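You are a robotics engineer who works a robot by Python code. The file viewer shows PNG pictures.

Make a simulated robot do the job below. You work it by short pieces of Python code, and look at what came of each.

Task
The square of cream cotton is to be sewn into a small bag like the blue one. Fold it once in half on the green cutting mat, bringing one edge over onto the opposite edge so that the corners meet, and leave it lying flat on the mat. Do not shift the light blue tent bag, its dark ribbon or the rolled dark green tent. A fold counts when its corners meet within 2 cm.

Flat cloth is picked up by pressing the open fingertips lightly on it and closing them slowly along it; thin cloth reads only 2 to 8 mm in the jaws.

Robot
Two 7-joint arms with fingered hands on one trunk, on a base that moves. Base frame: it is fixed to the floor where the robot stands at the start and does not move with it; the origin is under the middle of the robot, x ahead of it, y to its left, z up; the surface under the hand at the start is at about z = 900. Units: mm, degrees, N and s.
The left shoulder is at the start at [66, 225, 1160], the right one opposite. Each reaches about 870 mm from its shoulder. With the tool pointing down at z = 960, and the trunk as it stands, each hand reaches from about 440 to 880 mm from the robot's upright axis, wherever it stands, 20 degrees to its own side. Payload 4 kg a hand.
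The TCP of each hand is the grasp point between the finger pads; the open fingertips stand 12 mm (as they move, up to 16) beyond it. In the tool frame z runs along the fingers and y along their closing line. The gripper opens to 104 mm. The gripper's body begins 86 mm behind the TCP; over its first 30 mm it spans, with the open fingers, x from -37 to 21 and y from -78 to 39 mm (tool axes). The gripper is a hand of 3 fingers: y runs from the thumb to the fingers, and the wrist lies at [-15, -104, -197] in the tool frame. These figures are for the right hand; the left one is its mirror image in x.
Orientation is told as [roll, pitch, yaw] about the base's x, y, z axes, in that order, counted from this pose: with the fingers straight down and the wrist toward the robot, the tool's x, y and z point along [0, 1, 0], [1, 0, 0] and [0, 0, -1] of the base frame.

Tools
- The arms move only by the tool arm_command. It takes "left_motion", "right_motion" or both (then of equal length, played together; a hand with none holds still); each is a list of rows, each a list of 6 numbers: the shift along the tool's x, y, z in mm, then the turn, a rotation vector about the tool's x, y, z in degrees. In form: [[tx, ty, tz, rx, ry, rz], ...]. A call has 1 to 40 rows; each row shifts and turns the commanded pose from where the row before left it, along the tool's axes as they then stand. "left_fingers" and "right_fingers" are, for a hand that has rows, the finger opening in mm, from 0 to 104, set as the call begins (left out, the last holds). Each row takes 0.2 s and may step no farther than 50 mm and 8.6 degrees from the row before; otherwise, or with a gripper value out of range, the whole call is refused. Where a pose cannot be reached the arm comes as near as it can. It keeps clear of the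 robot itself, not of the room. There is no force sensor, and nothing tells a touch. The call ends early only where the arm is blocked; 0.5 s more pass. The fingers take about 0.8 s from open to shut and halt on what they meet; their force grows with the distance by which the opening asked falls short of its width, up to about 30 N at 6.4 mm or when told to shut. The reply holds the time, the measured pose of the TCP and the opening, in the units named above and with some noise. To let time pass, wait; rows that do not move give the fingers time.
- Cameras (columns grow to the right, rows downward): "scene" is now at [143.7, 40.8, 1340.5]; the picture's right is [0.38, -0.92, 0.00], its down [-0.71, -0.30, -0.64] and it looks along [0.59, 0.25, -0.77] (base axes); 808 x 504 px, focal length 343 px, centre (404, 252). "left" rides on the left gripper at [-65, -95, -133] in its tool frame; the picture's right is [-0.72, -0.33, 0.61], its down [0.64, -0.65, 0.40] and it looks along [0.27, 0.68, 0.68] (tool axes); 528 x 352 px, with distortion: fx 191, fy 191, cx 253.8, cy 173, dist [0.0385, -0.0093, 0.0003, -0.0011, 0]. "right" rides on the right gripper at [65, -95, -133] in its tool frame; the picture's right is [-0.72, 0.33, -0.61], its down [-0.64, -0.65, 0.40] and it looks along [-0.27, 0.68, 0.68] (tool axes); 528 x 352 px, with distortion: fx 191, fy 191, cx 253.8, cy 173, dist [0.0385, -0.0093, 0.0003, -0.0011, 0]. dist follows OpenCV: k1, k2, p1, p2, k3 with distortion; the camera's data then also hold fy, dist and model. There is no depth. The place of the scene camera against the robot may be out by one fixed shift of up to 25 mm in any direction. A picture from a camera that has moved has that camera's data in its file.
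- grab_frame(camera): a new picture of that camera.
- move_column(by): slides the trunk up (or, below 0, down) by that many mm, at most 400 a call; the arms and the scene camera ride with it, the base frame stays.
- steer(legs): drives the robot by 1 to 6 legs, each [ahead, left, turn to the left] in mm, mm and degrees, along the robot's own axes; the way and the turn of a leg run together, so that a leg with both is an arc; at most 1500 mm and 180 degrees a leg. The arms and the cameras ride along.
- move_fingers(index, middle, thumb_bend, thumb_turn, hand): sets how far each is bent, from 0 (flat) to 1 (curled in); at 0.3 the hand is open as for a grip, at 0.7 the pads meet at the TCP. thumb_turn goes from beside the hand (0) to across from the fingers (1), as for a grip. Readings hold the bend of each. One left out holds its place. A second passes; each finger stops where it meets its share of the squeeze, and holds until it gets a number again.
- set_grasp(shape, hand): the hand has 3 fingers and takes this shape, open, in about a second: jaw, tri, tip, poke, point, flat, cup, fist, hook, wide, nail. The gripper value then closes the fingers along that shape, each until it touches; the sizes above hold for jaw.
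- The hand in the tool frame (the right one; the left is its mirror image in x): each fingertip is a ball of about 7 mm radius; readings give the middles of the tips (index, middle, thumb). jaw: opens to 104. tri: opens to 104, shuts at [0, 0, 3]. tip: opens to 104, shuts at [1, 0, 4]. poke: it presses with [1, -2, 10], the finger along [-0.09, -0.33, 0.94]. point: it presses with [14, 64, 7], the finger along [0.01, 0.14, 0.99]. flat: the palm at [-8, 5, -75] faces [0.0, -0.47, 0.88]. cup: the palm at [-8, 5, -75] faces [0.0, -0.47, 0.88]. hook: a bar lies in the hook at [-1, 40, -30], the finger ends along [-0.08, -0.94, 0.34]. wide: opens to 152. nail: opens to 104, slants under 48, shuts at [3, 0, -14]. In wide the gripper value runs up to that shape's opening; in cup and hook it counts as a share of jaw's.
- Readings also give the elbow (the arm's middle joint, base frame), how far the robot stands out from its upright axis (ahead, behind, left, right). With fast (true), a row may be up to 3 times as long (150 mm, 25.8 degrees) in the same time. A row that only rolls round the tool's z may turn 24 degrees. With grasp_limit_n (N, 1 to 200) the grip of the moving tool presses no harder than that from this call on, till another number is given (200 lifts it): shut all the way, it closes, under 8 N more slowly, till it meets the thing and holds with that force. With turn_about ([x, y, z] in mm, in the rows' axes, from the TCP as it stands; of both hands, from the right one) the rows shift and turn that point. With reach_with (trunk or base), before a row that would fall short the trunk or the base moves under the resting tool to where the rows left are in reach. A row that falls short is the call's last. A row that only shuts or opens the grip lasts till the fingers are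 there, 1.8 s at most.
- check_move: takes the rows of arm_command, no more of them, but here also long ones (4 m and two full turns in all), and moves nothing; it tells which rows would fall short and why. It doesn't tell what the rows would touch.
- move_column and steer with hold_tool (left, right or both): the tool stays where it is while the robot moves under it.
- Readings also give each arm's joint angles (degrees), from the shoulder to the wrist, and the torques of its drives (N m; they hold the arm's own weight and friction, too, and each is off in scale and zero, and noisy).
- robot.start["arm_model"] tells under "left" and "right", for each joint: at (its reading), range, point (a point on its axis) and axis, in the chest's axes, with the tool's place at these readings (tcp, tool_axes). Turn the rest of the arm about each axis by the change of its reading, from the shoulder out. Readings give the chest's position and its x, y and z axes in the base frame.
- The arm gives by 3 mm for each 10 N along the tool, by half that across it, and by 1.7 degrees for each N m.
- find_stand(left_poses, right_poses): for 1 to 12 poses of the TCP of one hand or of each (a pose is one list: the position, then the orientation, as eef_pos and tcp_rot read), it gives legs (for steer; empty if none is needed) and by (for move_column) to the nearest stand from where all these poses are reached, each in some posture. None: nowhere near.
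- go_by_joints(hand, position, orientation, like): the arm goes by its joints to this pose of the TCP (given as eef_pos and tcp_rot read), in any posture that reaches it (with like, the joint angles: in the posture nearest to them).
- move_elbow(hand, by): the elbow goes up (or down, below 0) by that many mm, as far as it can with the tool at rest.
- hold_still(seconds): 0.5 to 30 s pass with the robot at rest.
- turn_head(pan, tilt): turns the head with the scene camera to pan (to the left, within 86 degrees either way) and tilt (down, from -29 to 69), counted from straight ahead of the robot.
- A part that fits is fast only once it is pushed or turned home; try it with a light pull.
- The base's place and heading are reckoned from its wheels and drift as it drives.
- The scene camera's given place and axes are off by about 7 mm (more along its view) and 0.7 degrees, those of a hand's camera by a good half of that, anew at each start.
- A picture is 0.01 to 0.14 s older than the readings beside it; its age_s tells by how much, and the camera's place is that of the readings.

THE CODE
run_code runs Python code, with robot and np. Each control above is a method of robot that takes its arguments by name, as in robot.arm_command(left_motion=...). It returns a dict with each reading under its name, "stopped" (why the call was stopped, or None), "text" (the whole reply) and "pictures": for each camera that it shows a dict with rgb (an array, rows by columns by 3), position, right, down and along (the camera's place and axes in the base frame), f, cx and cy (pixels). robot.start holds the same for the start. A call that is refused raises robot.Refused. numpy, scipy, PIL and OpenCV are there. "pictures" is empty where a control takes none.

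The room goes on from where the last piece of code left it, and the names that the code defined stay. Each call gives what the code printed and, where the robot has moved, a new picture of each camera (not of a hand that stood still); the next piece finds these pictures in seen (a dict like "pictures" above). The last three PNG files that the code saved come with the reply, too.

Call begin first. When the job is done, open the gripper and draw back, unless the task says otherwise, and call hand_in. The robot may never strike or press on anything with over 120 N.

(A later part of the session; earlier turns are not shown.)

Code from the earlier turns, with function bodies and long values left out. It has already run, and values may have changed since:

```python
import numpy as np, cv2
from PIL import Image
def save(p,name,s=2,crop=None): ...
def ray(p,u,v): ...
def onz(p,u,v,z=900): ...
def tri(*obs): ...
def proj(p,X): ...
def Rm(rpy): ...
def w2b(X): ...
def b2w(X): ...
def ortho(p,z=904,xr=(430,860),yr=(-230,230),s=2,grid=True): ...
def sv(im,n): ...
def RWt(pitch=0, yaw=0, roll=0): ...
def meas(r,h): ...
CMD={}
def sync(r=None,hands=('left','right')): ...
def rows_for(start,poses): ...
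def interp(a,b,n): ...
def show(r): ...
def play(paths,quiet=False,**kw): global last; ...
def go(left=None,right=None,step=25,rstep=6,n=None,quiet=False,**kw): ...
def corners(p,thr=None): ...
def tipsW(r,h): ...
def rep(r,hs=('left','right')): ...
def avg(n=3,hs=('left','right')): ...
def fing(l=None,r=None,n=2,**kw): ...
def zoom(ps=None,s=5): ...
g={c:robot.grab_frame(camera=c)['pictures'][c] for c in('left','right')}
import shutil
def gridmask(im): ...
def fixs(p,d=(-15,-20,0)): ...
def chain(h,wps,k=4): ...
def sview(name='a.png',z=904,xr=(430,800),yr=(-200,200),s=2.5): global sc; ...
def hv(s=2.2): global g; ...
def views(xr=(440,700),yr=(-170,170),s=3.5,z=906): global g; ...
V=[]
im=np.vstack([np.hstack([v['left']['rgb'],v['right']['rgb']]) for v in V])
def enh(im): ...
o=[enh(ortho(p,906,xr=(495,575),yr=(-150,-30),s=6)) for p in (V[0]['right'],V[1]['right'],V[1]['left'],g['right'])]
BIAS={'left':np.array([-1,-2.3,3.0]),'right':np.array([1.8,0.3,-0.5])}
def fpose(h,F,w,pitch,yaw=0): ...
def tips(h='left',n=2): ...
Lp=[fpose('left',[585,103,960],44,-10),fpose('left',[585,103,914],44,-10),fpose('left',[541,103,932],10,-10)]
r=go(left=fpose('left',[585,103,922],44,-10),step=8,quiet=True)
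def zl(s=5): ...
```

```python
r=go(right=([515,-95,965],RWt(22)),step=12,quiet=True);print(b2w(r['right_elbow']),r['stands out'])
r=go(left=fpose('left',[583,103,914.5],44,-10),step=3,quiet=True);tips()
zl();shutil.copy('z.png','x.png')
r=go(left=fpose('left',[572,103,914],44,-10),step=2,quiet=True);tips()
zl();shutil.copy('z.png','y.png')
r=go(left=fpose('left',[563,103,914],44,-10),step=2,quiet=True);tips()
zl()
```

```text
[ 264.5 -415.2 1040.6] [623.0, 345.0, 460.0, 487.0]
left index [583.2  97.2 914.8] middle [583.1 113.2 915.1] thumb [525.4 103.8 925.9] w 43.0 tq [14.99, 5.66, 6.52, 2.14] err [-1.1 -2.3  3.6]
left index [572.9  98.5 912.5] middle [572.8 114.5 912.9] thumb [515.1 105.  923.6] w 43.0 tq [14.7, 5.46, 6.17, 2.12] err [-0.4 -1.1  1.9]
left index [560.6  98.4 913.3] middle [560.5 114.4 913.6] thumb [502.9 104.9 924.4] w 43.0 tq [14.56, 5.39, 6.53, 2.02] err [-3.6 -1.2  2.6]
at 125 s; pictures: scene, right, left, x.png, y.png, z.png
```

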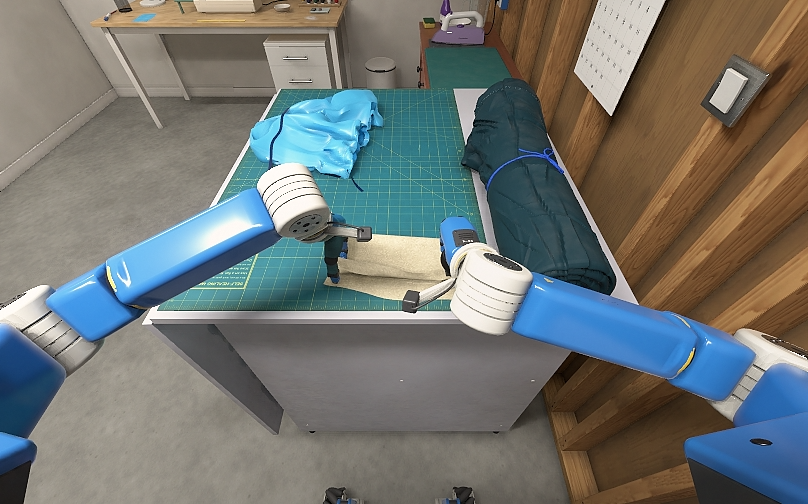

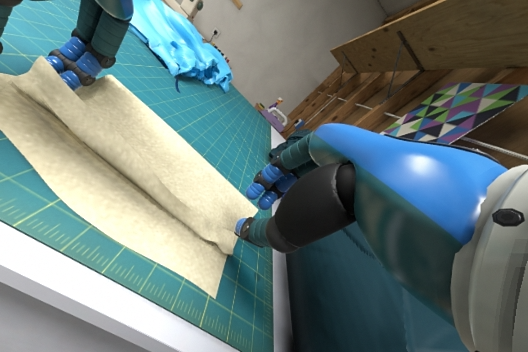

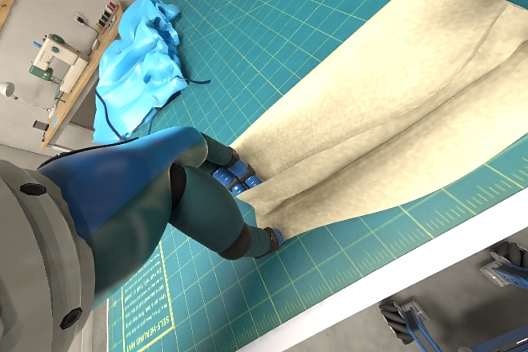

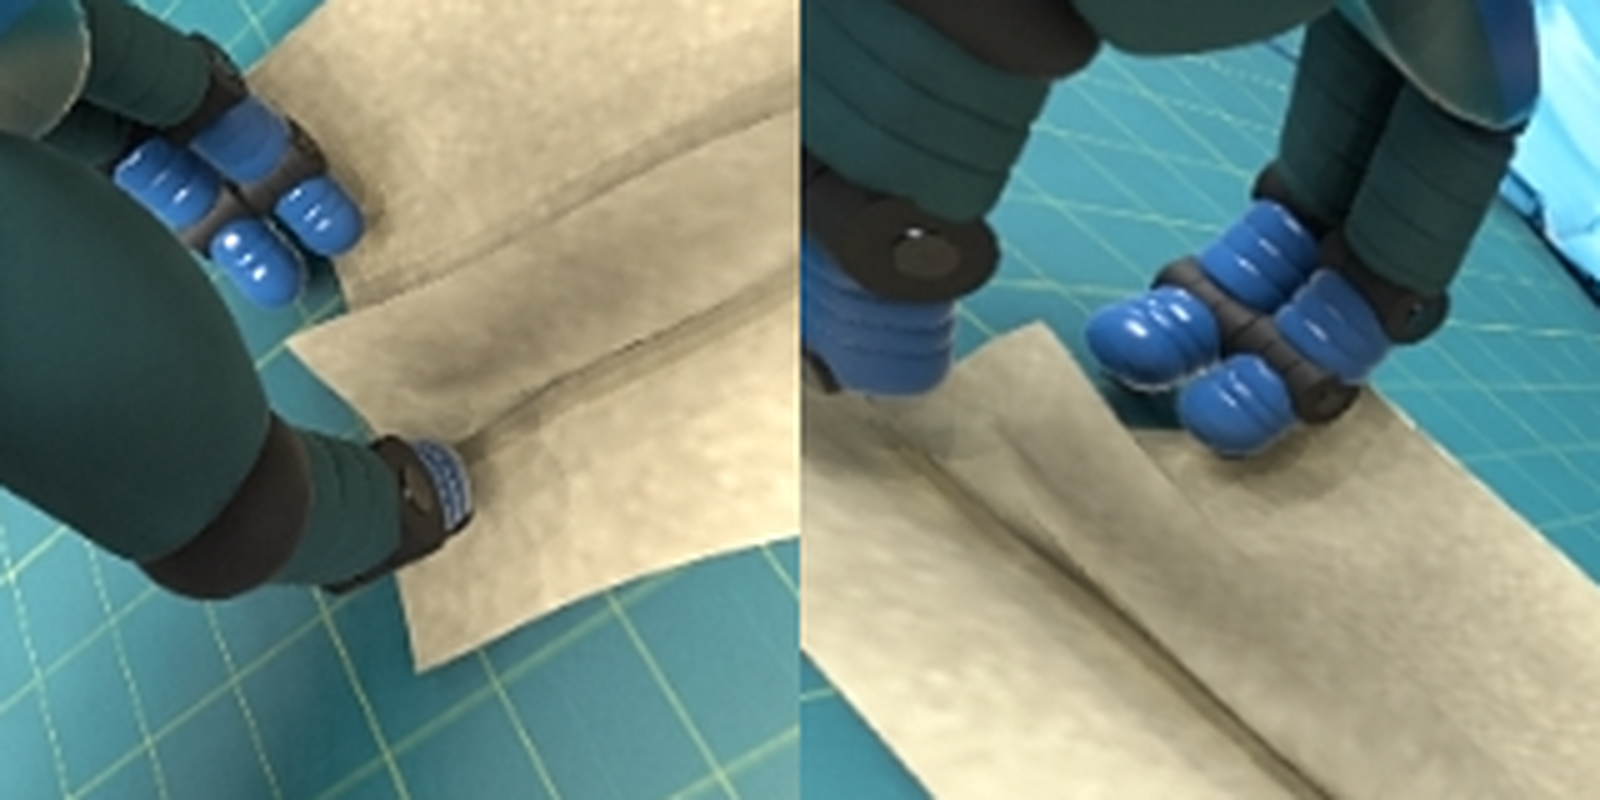

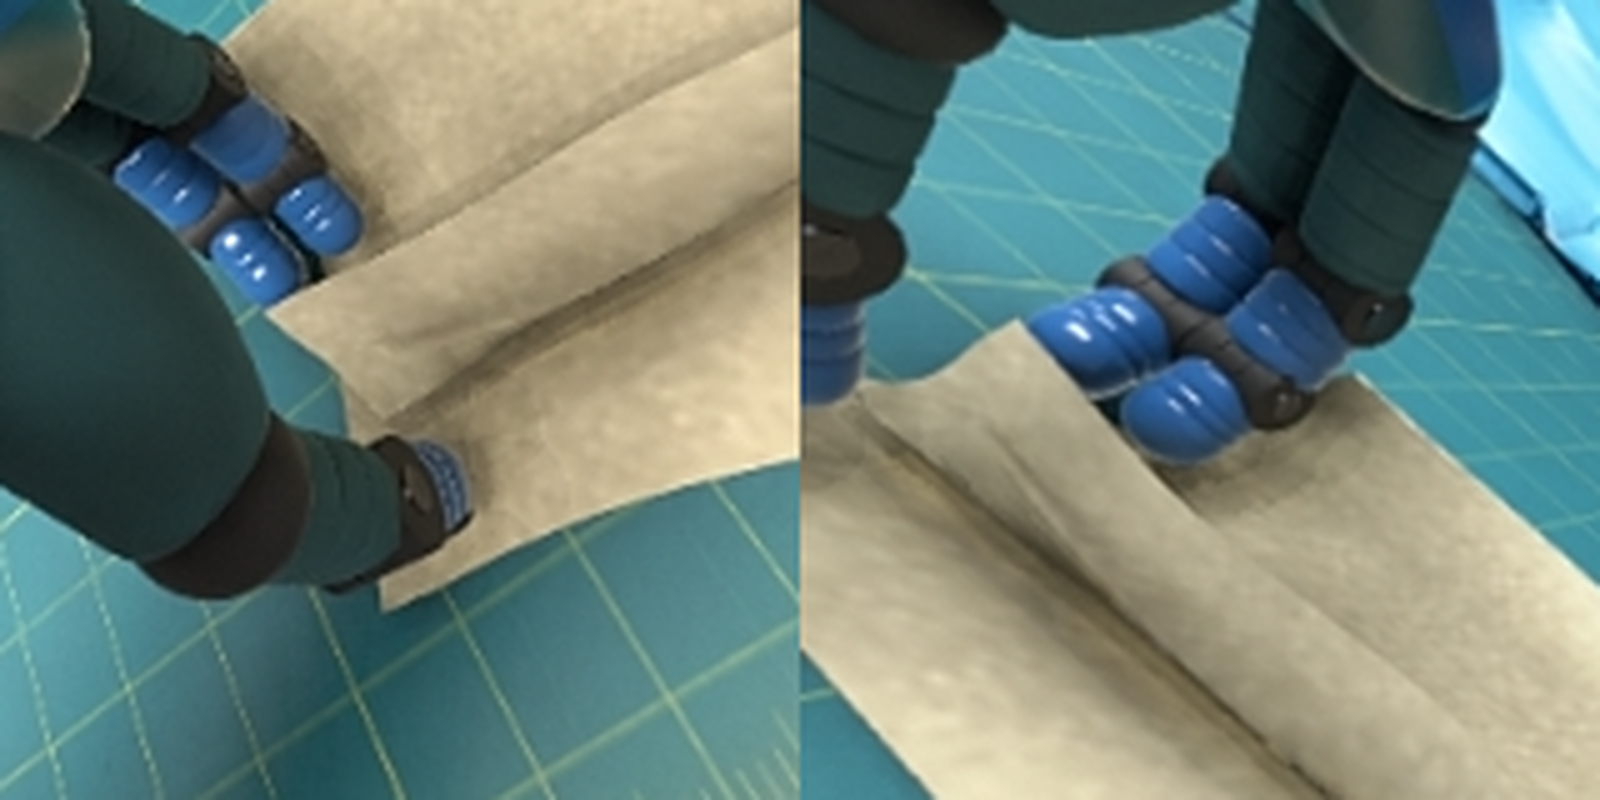

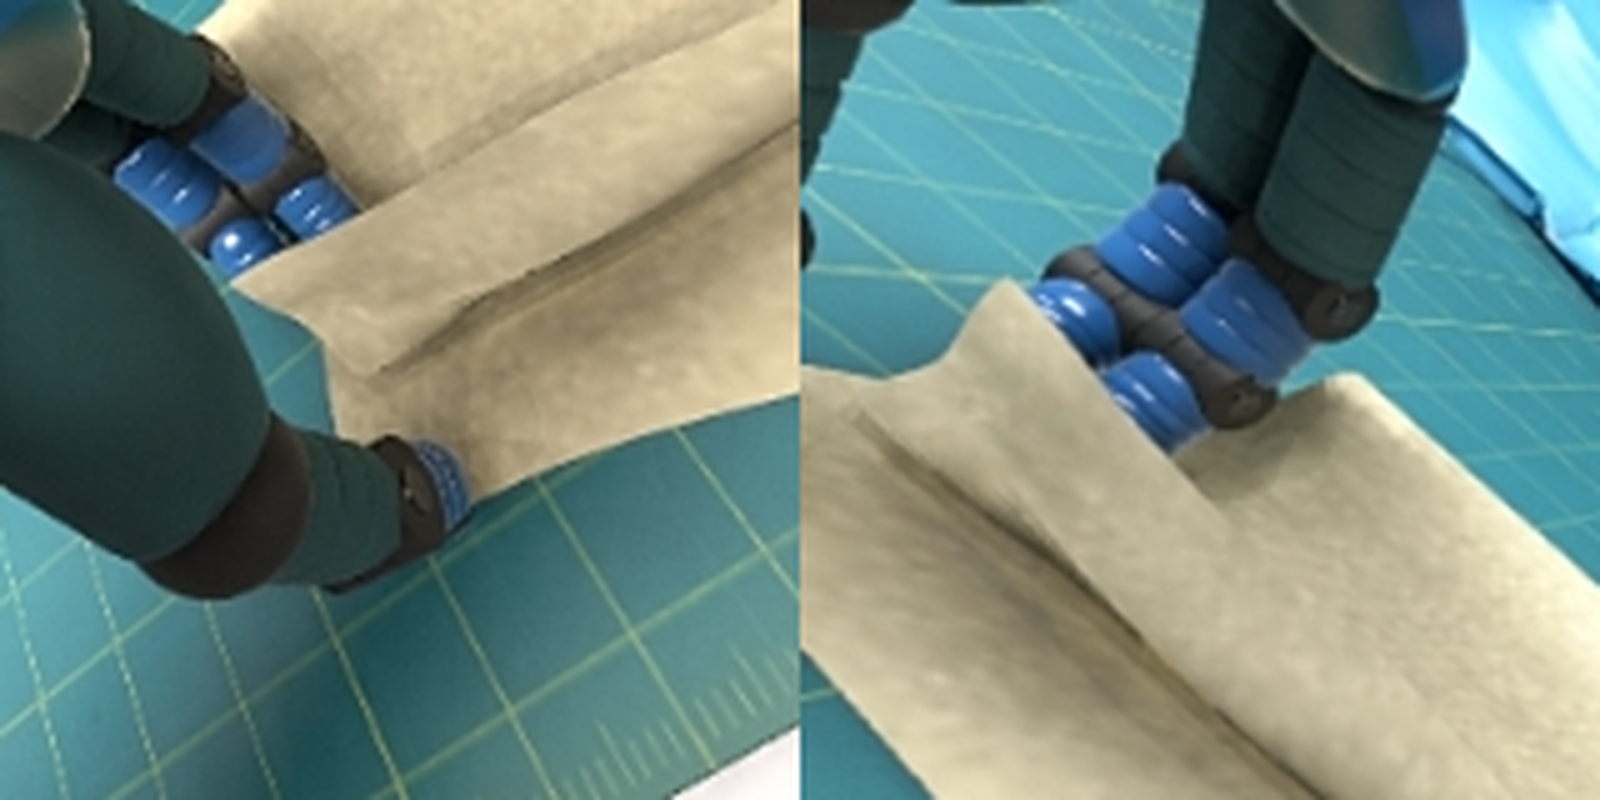

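```python
r=go(left=fpose('left',[554,102,915],44,-10),step=2,quiet=True);tips()
zl();shutil.copy('z.png','y.png')
r=go(left=fpose('left',[547,102,917.5],44,-10),step=2,quiet=True);tips()
zl()
```

```text
left index [554.2  97.3 914.2] middle [554.1 113.3 914.6] thumb [496.5 103.9 925.3] w 43.0 tq [14.24, 5.8, 6.11, 2.27] err [-1.  -1.2  2.6]
left index [546.8  97.1 917.8] middle [546.7 113.1 918.1] thumb [489.1 103.6 928.9] w 43.0 tq [14.08, 5.53, 6.36, 1.87] err [-1.4 -1.5  3.6]
at 129 s; pictures: scene, left, y.png, z.png
```

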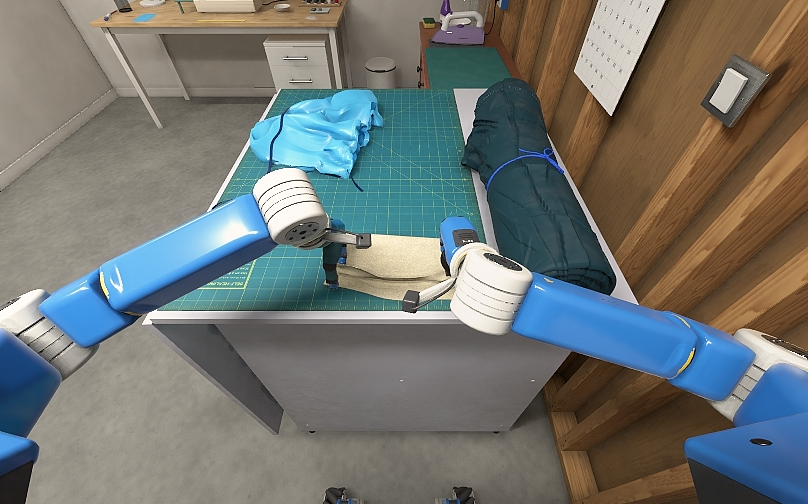

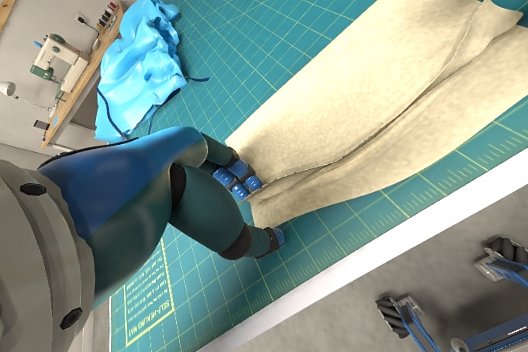

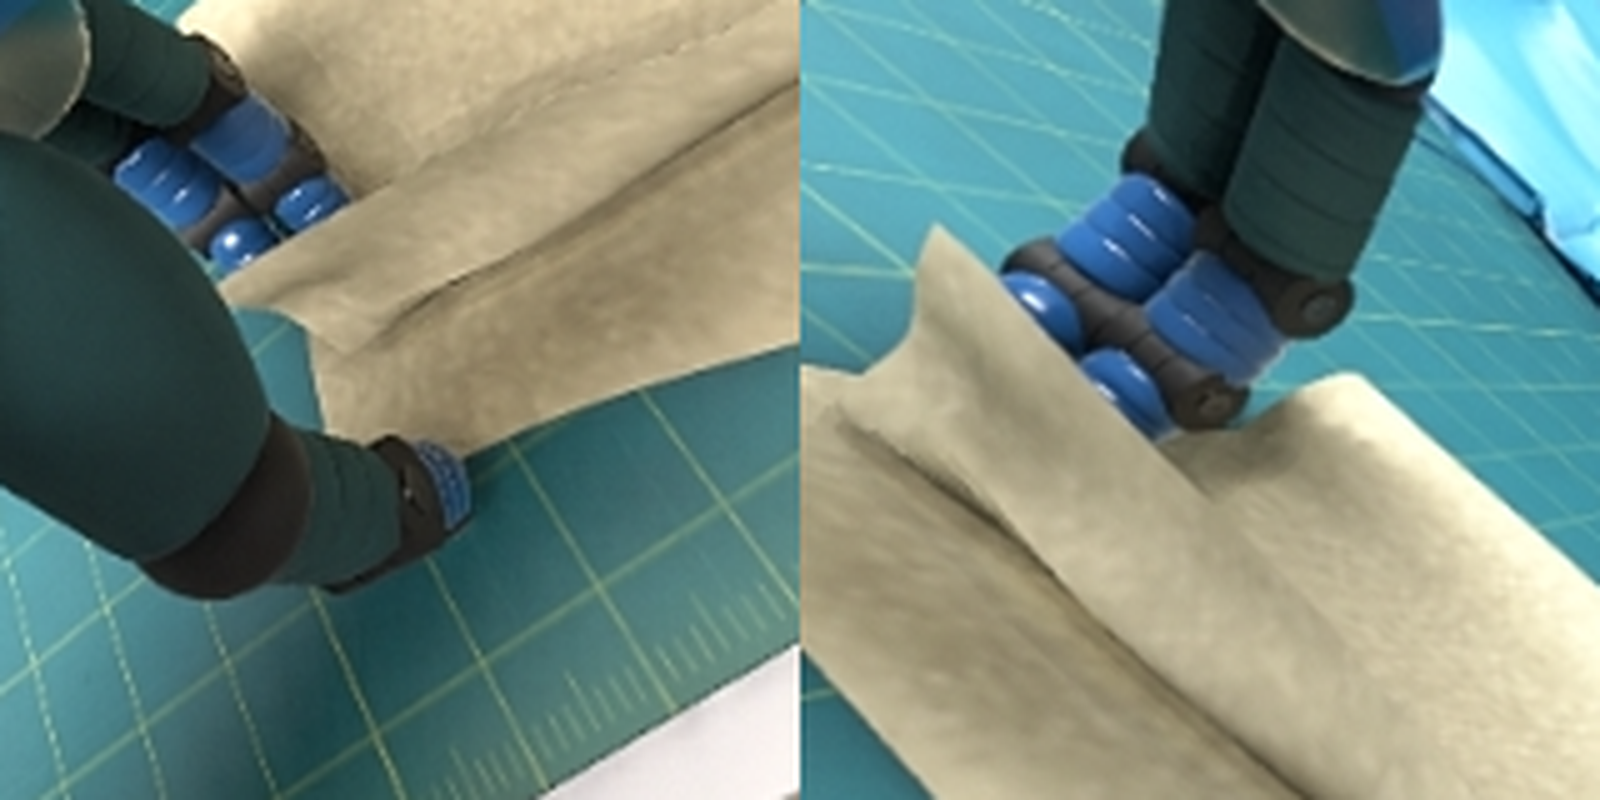

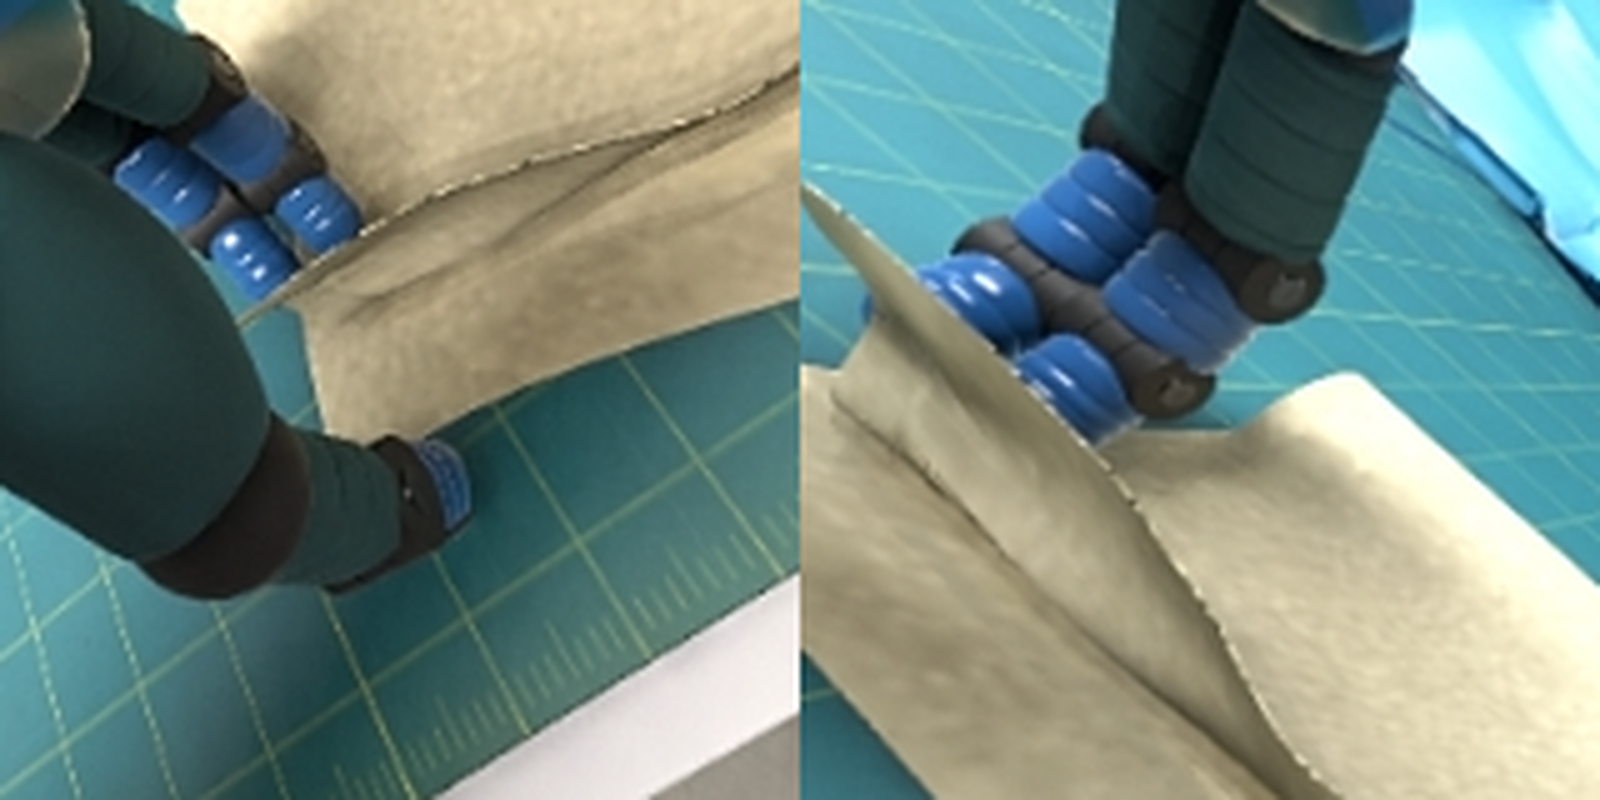

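```python
for w,F in ((36,[547,101,919]),(28,[547,100,920.5]),(20,[547,99,922]),(13,[546,99,923])):
    go(left=fpose('left',F,w,-10),n=2,quiet=True);fing(w,None)
tips();zl();shutil.copy('z.png','y.png')
```

```text
left index [545.2  92.7 923.3] middle [545.5 109.7 923.3] thumb [519.6  99.4 928.5] w 12.7 tq [14.62, 5.56, 5.82, 2.13] err [-1.7 -2.3  3.1]
at 137 s; pictures: scene, left, z.png, y.png
```

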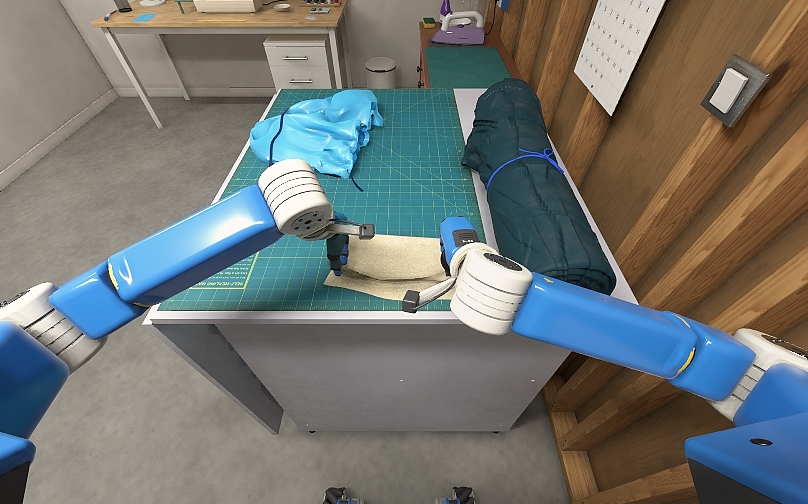

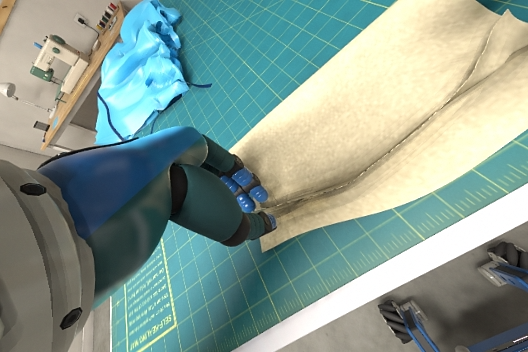

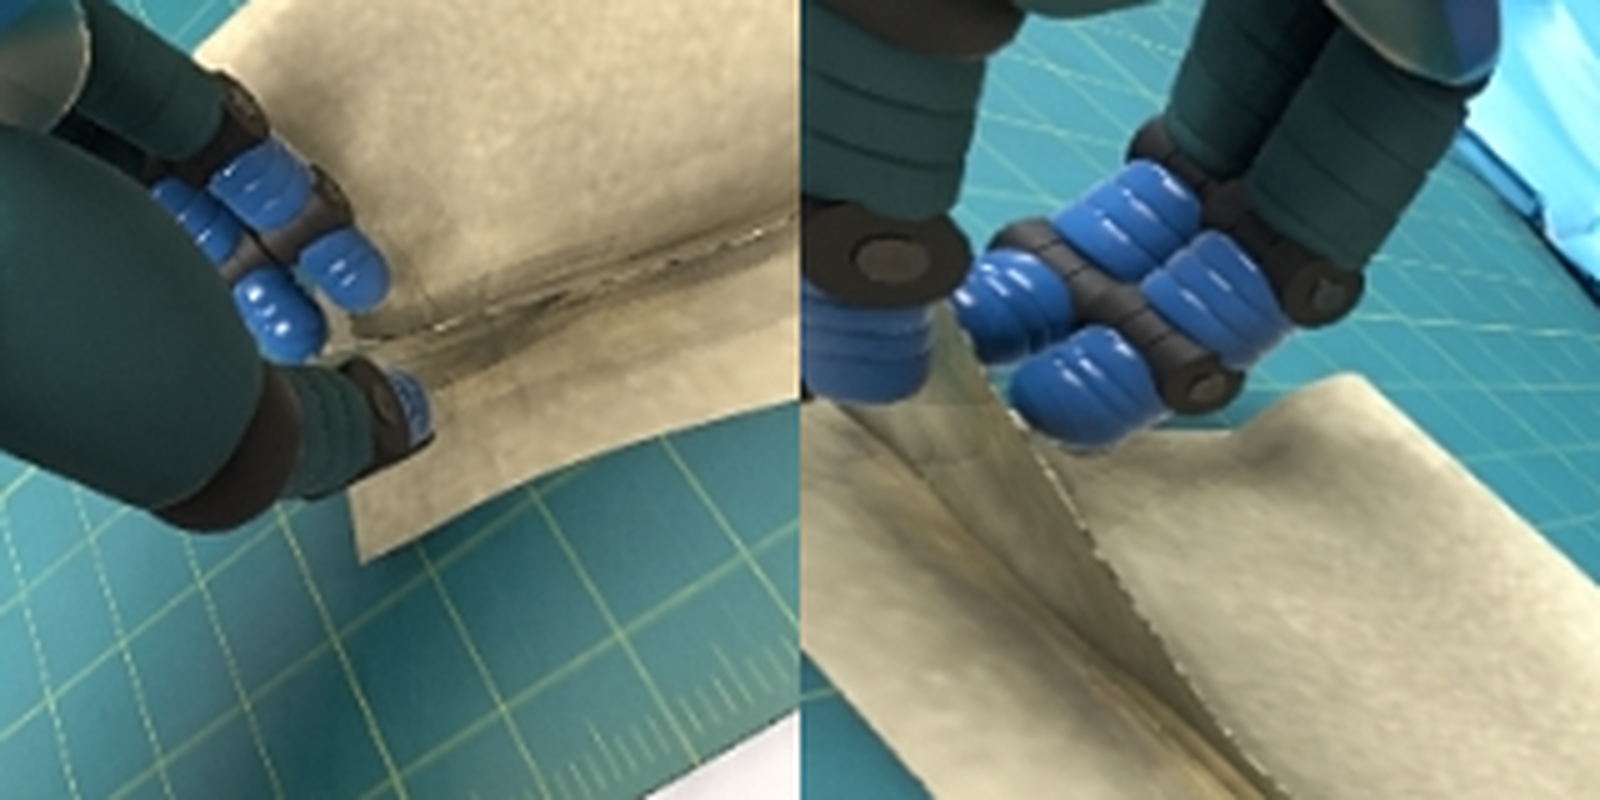

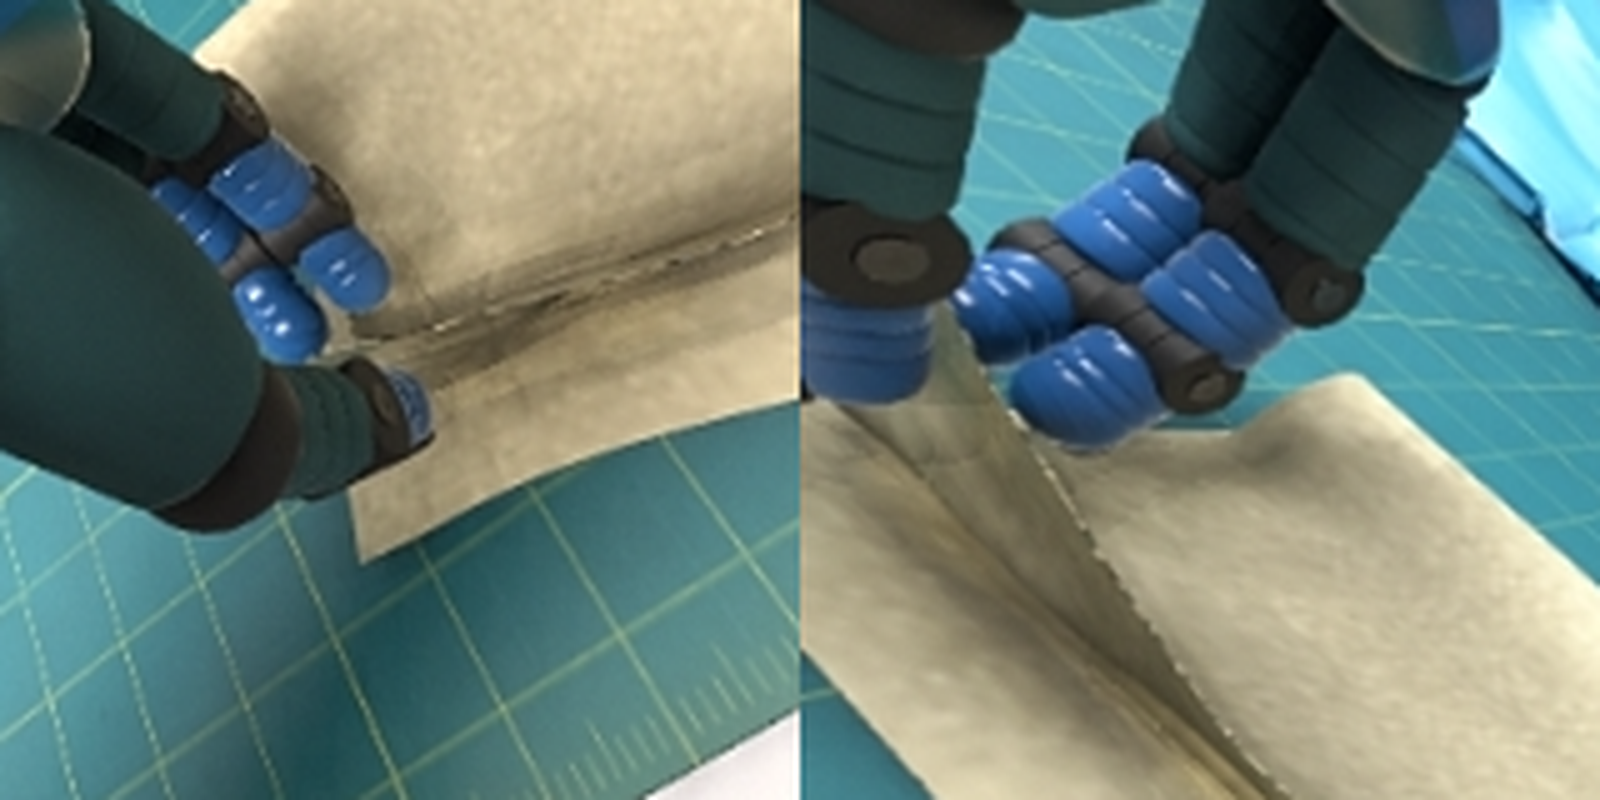

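```python
go(left=CMD['left'][0]+np.array([0,0,-4.]),n=3,quiet=True)
fing(7,None);fing(0,None,n=4,grasp_limit_n=10)
tips();zl()
```

```text
left index [537.7  92.8 921.2] middle [538.  110.3 922.4] thumb [527.8  98.1 924.1] w 1.3 tq [14.4, 5.84, 6.13, 2.38] err [-1.8 -2.5  3.2]
at 142 s; pictures: scene, left, z.png
```

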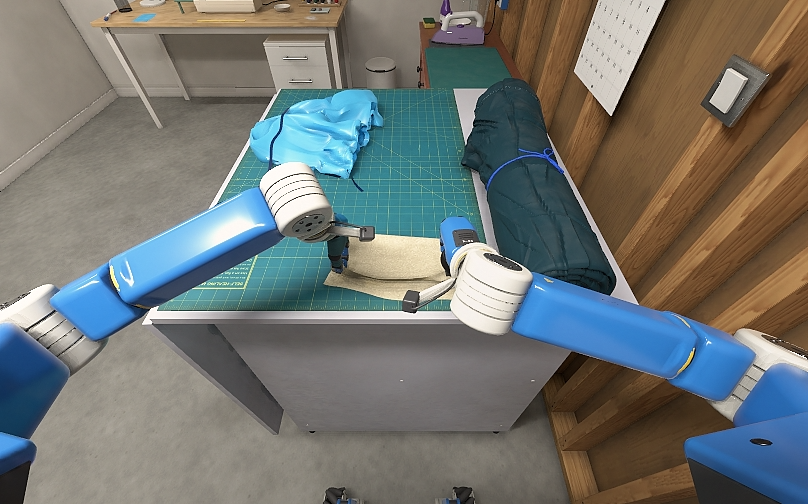

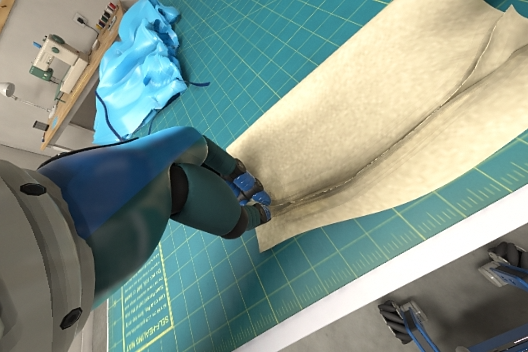

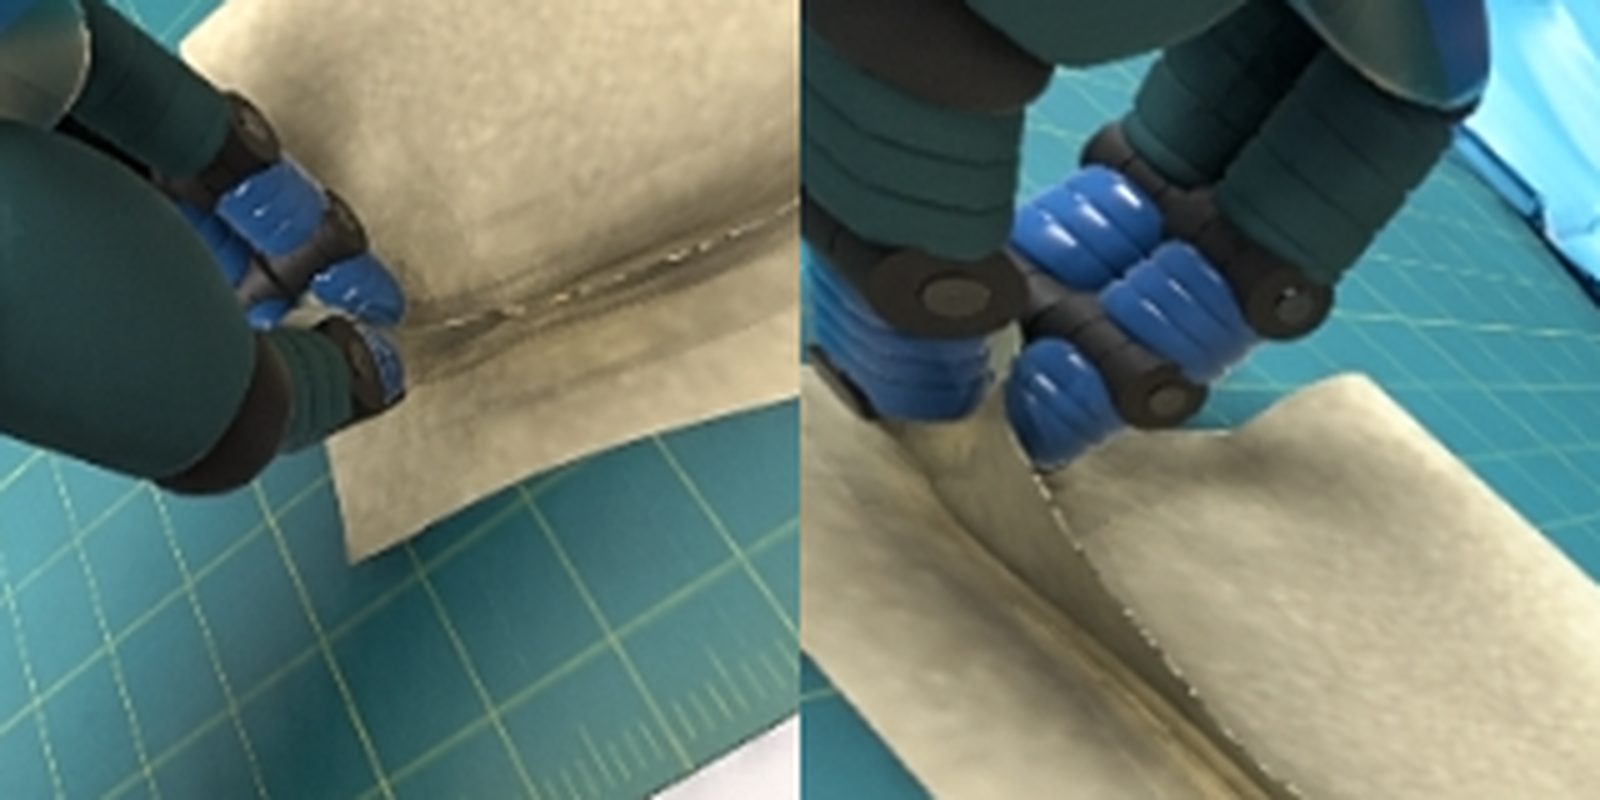

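```python
r=go(right=fpose('right',[556,-103,955],44,-10),step=12,rstep=4,right_fingers=44)
print(r['right_joint angles'],b2w(r['right_elbow']),r['stands out'])
r=go(right=fpose('right',[554,-103,924],44,-10),step=8,quiet=True);tips('right')
def zr(s=5):
    a=robot.grab_frame(camera='left')['pictures']['left'];b=robot.grab_frame(camera='right')['pictures']['right']
    im=np.hstack([a['rgb'][0:160,368:528],b['rgb'][140:300,160:320]]);Image.fromarray(im).resize((im.shape[1]*s,im.shape[0]*s),Image.LANCZOS).save('z.png')
zr()
p=robot.grab_frame(camera='right')['pictures']['right'];print(b2w(p['position']));sv(enh(ortho(p,912,xr=(460,600),yr=(-160,20),s=6)),'a.png')
```

```text
left pos [532.9  99.1 925.2] err [-1.5 -2.2  2.9] rpy [ 0.1 10.  -0. ] w 1.3 tips [[-6.0, 5.8, 3.3], [11.5, 5.8, 2.1], [-0.8, -4.5, 2.2]]
right pos [ 527.7 -101.7  964.8] err [1.3 1.6 0.3] rpy [ 0.2  9.8 -0. ] w 43.5 tips [[6.1, 28.8, 3.6], [-11.0, 29.1, 4.1], [0.6, -30.0, 3.2]]
[45.3, 40.6, -40.4, 116.8, 41.0, -99.7, 60.7] [ 317.5 -386.  1068.1] [595.0, 345.0, 465.0, 462.0]
right index [552.8 -95.4 925.1] middle [ 553.  -112.5  924.5] thumb [ 494.9 -100.7  935.2] w 43.5 tq [14.77, 3.82, 4.31, 6.36] err [ 0.7  1.9 -0.1]
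[ 454.   -38.1 1081. ]
at 147 s; pictures: scene, right, z.png, a.png
```

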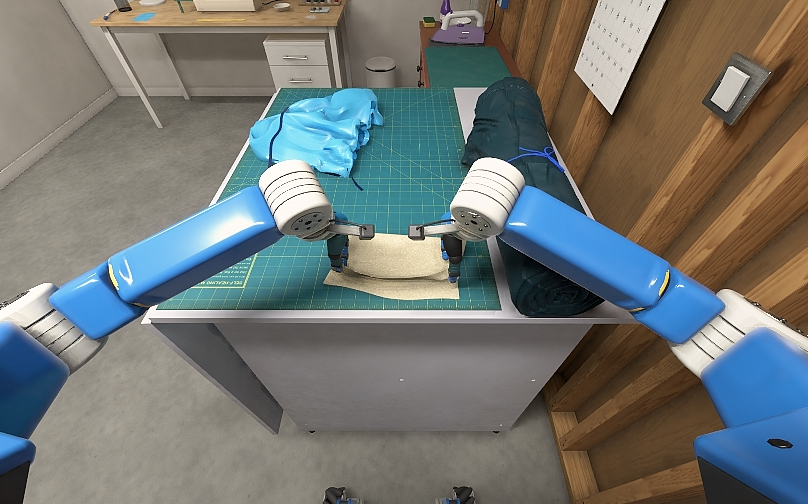

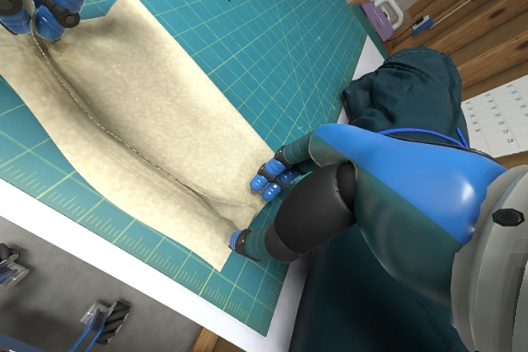

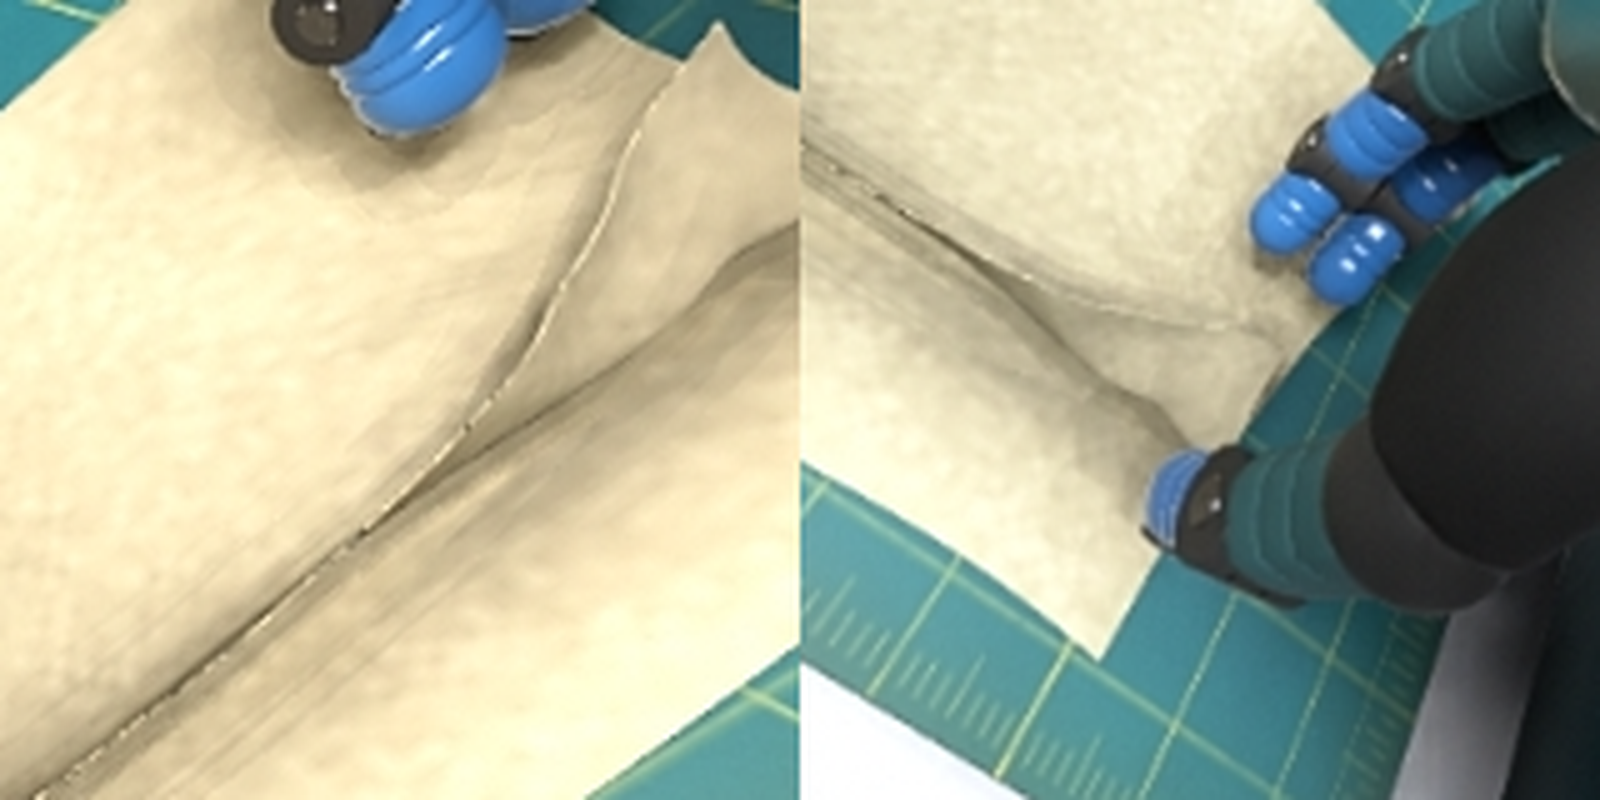

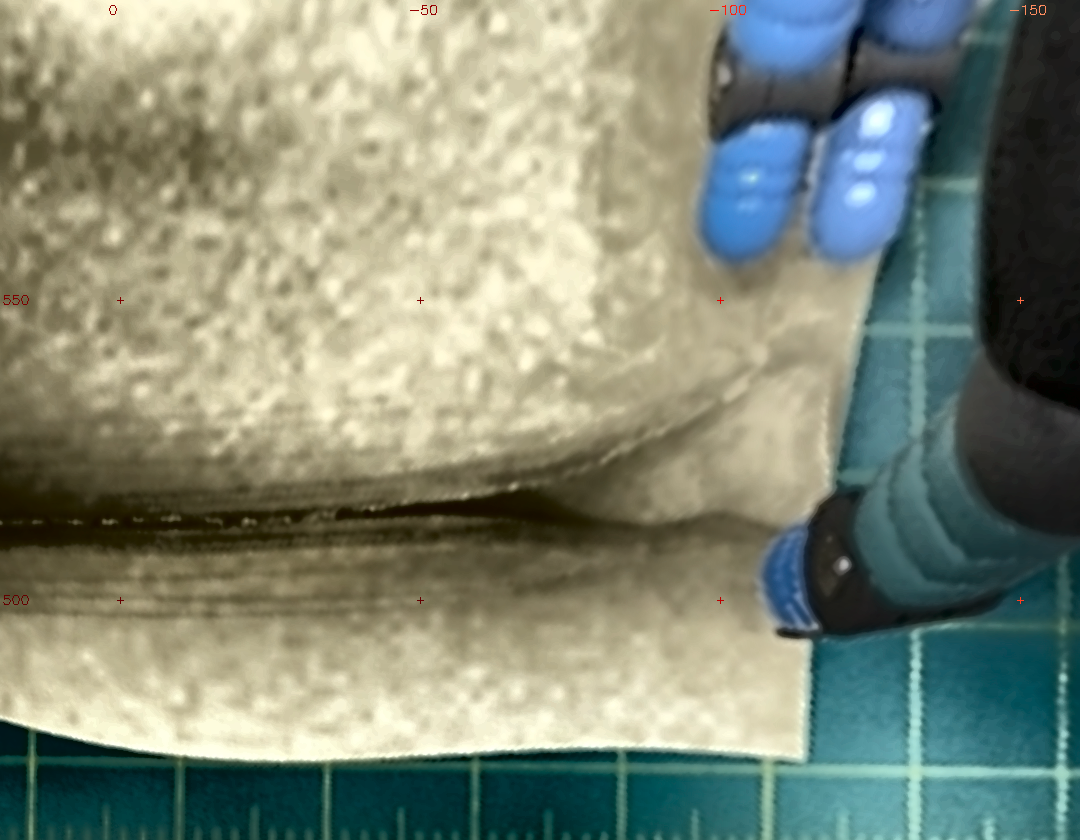

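```python
r=go(right=fpose('right',[553,-104,913.5],44,-10),step=3,quiet=True);tips('right')
r=go(right=fpose('right',[541,-104,913.5],44,-10),step=2,quiet=True);tips('right')
zr();shutil.copy('z.png','y.png')
r=go(right=fpose('right',[532,-104,913.5],44,-10),step=2,quiet=True);tips('right')
zr();print(b2w(r['right_elbow']),r['stands out'])
```

```text
right index [552.9 -97.6 915.4] middle [ 553.  -114.7  914.8] thumb [ 495.  -103.   925.6] w 43.5 tq [15.21, 3.61, 4.82, 6.52] err [1.7 0.7 0.8]
right index [539.8 -96.1 914.6] middle [ 540.  -113.2  914. ] thumb [ 481.9 -101.4  924.7] w 43.5 tq [14.74, 3.09, 4.69, 6.32] err [ 0.7  2.2 -0.1]
right index [530.2 -97.6 914.4] middle [ 530.4 -114.7  913.8] thumb [ 472.3 -102.9  924.6] w 43.5 tq [14.24, 3.39, 5.26, 6.3] err [ 0.1  0.7 -0.2]
[ 288.9 -392.7 1049.8] [588.0, 345.0, 464.0, 471.0]
at 156 s; pictures: scene, right, y.png, z.png
```

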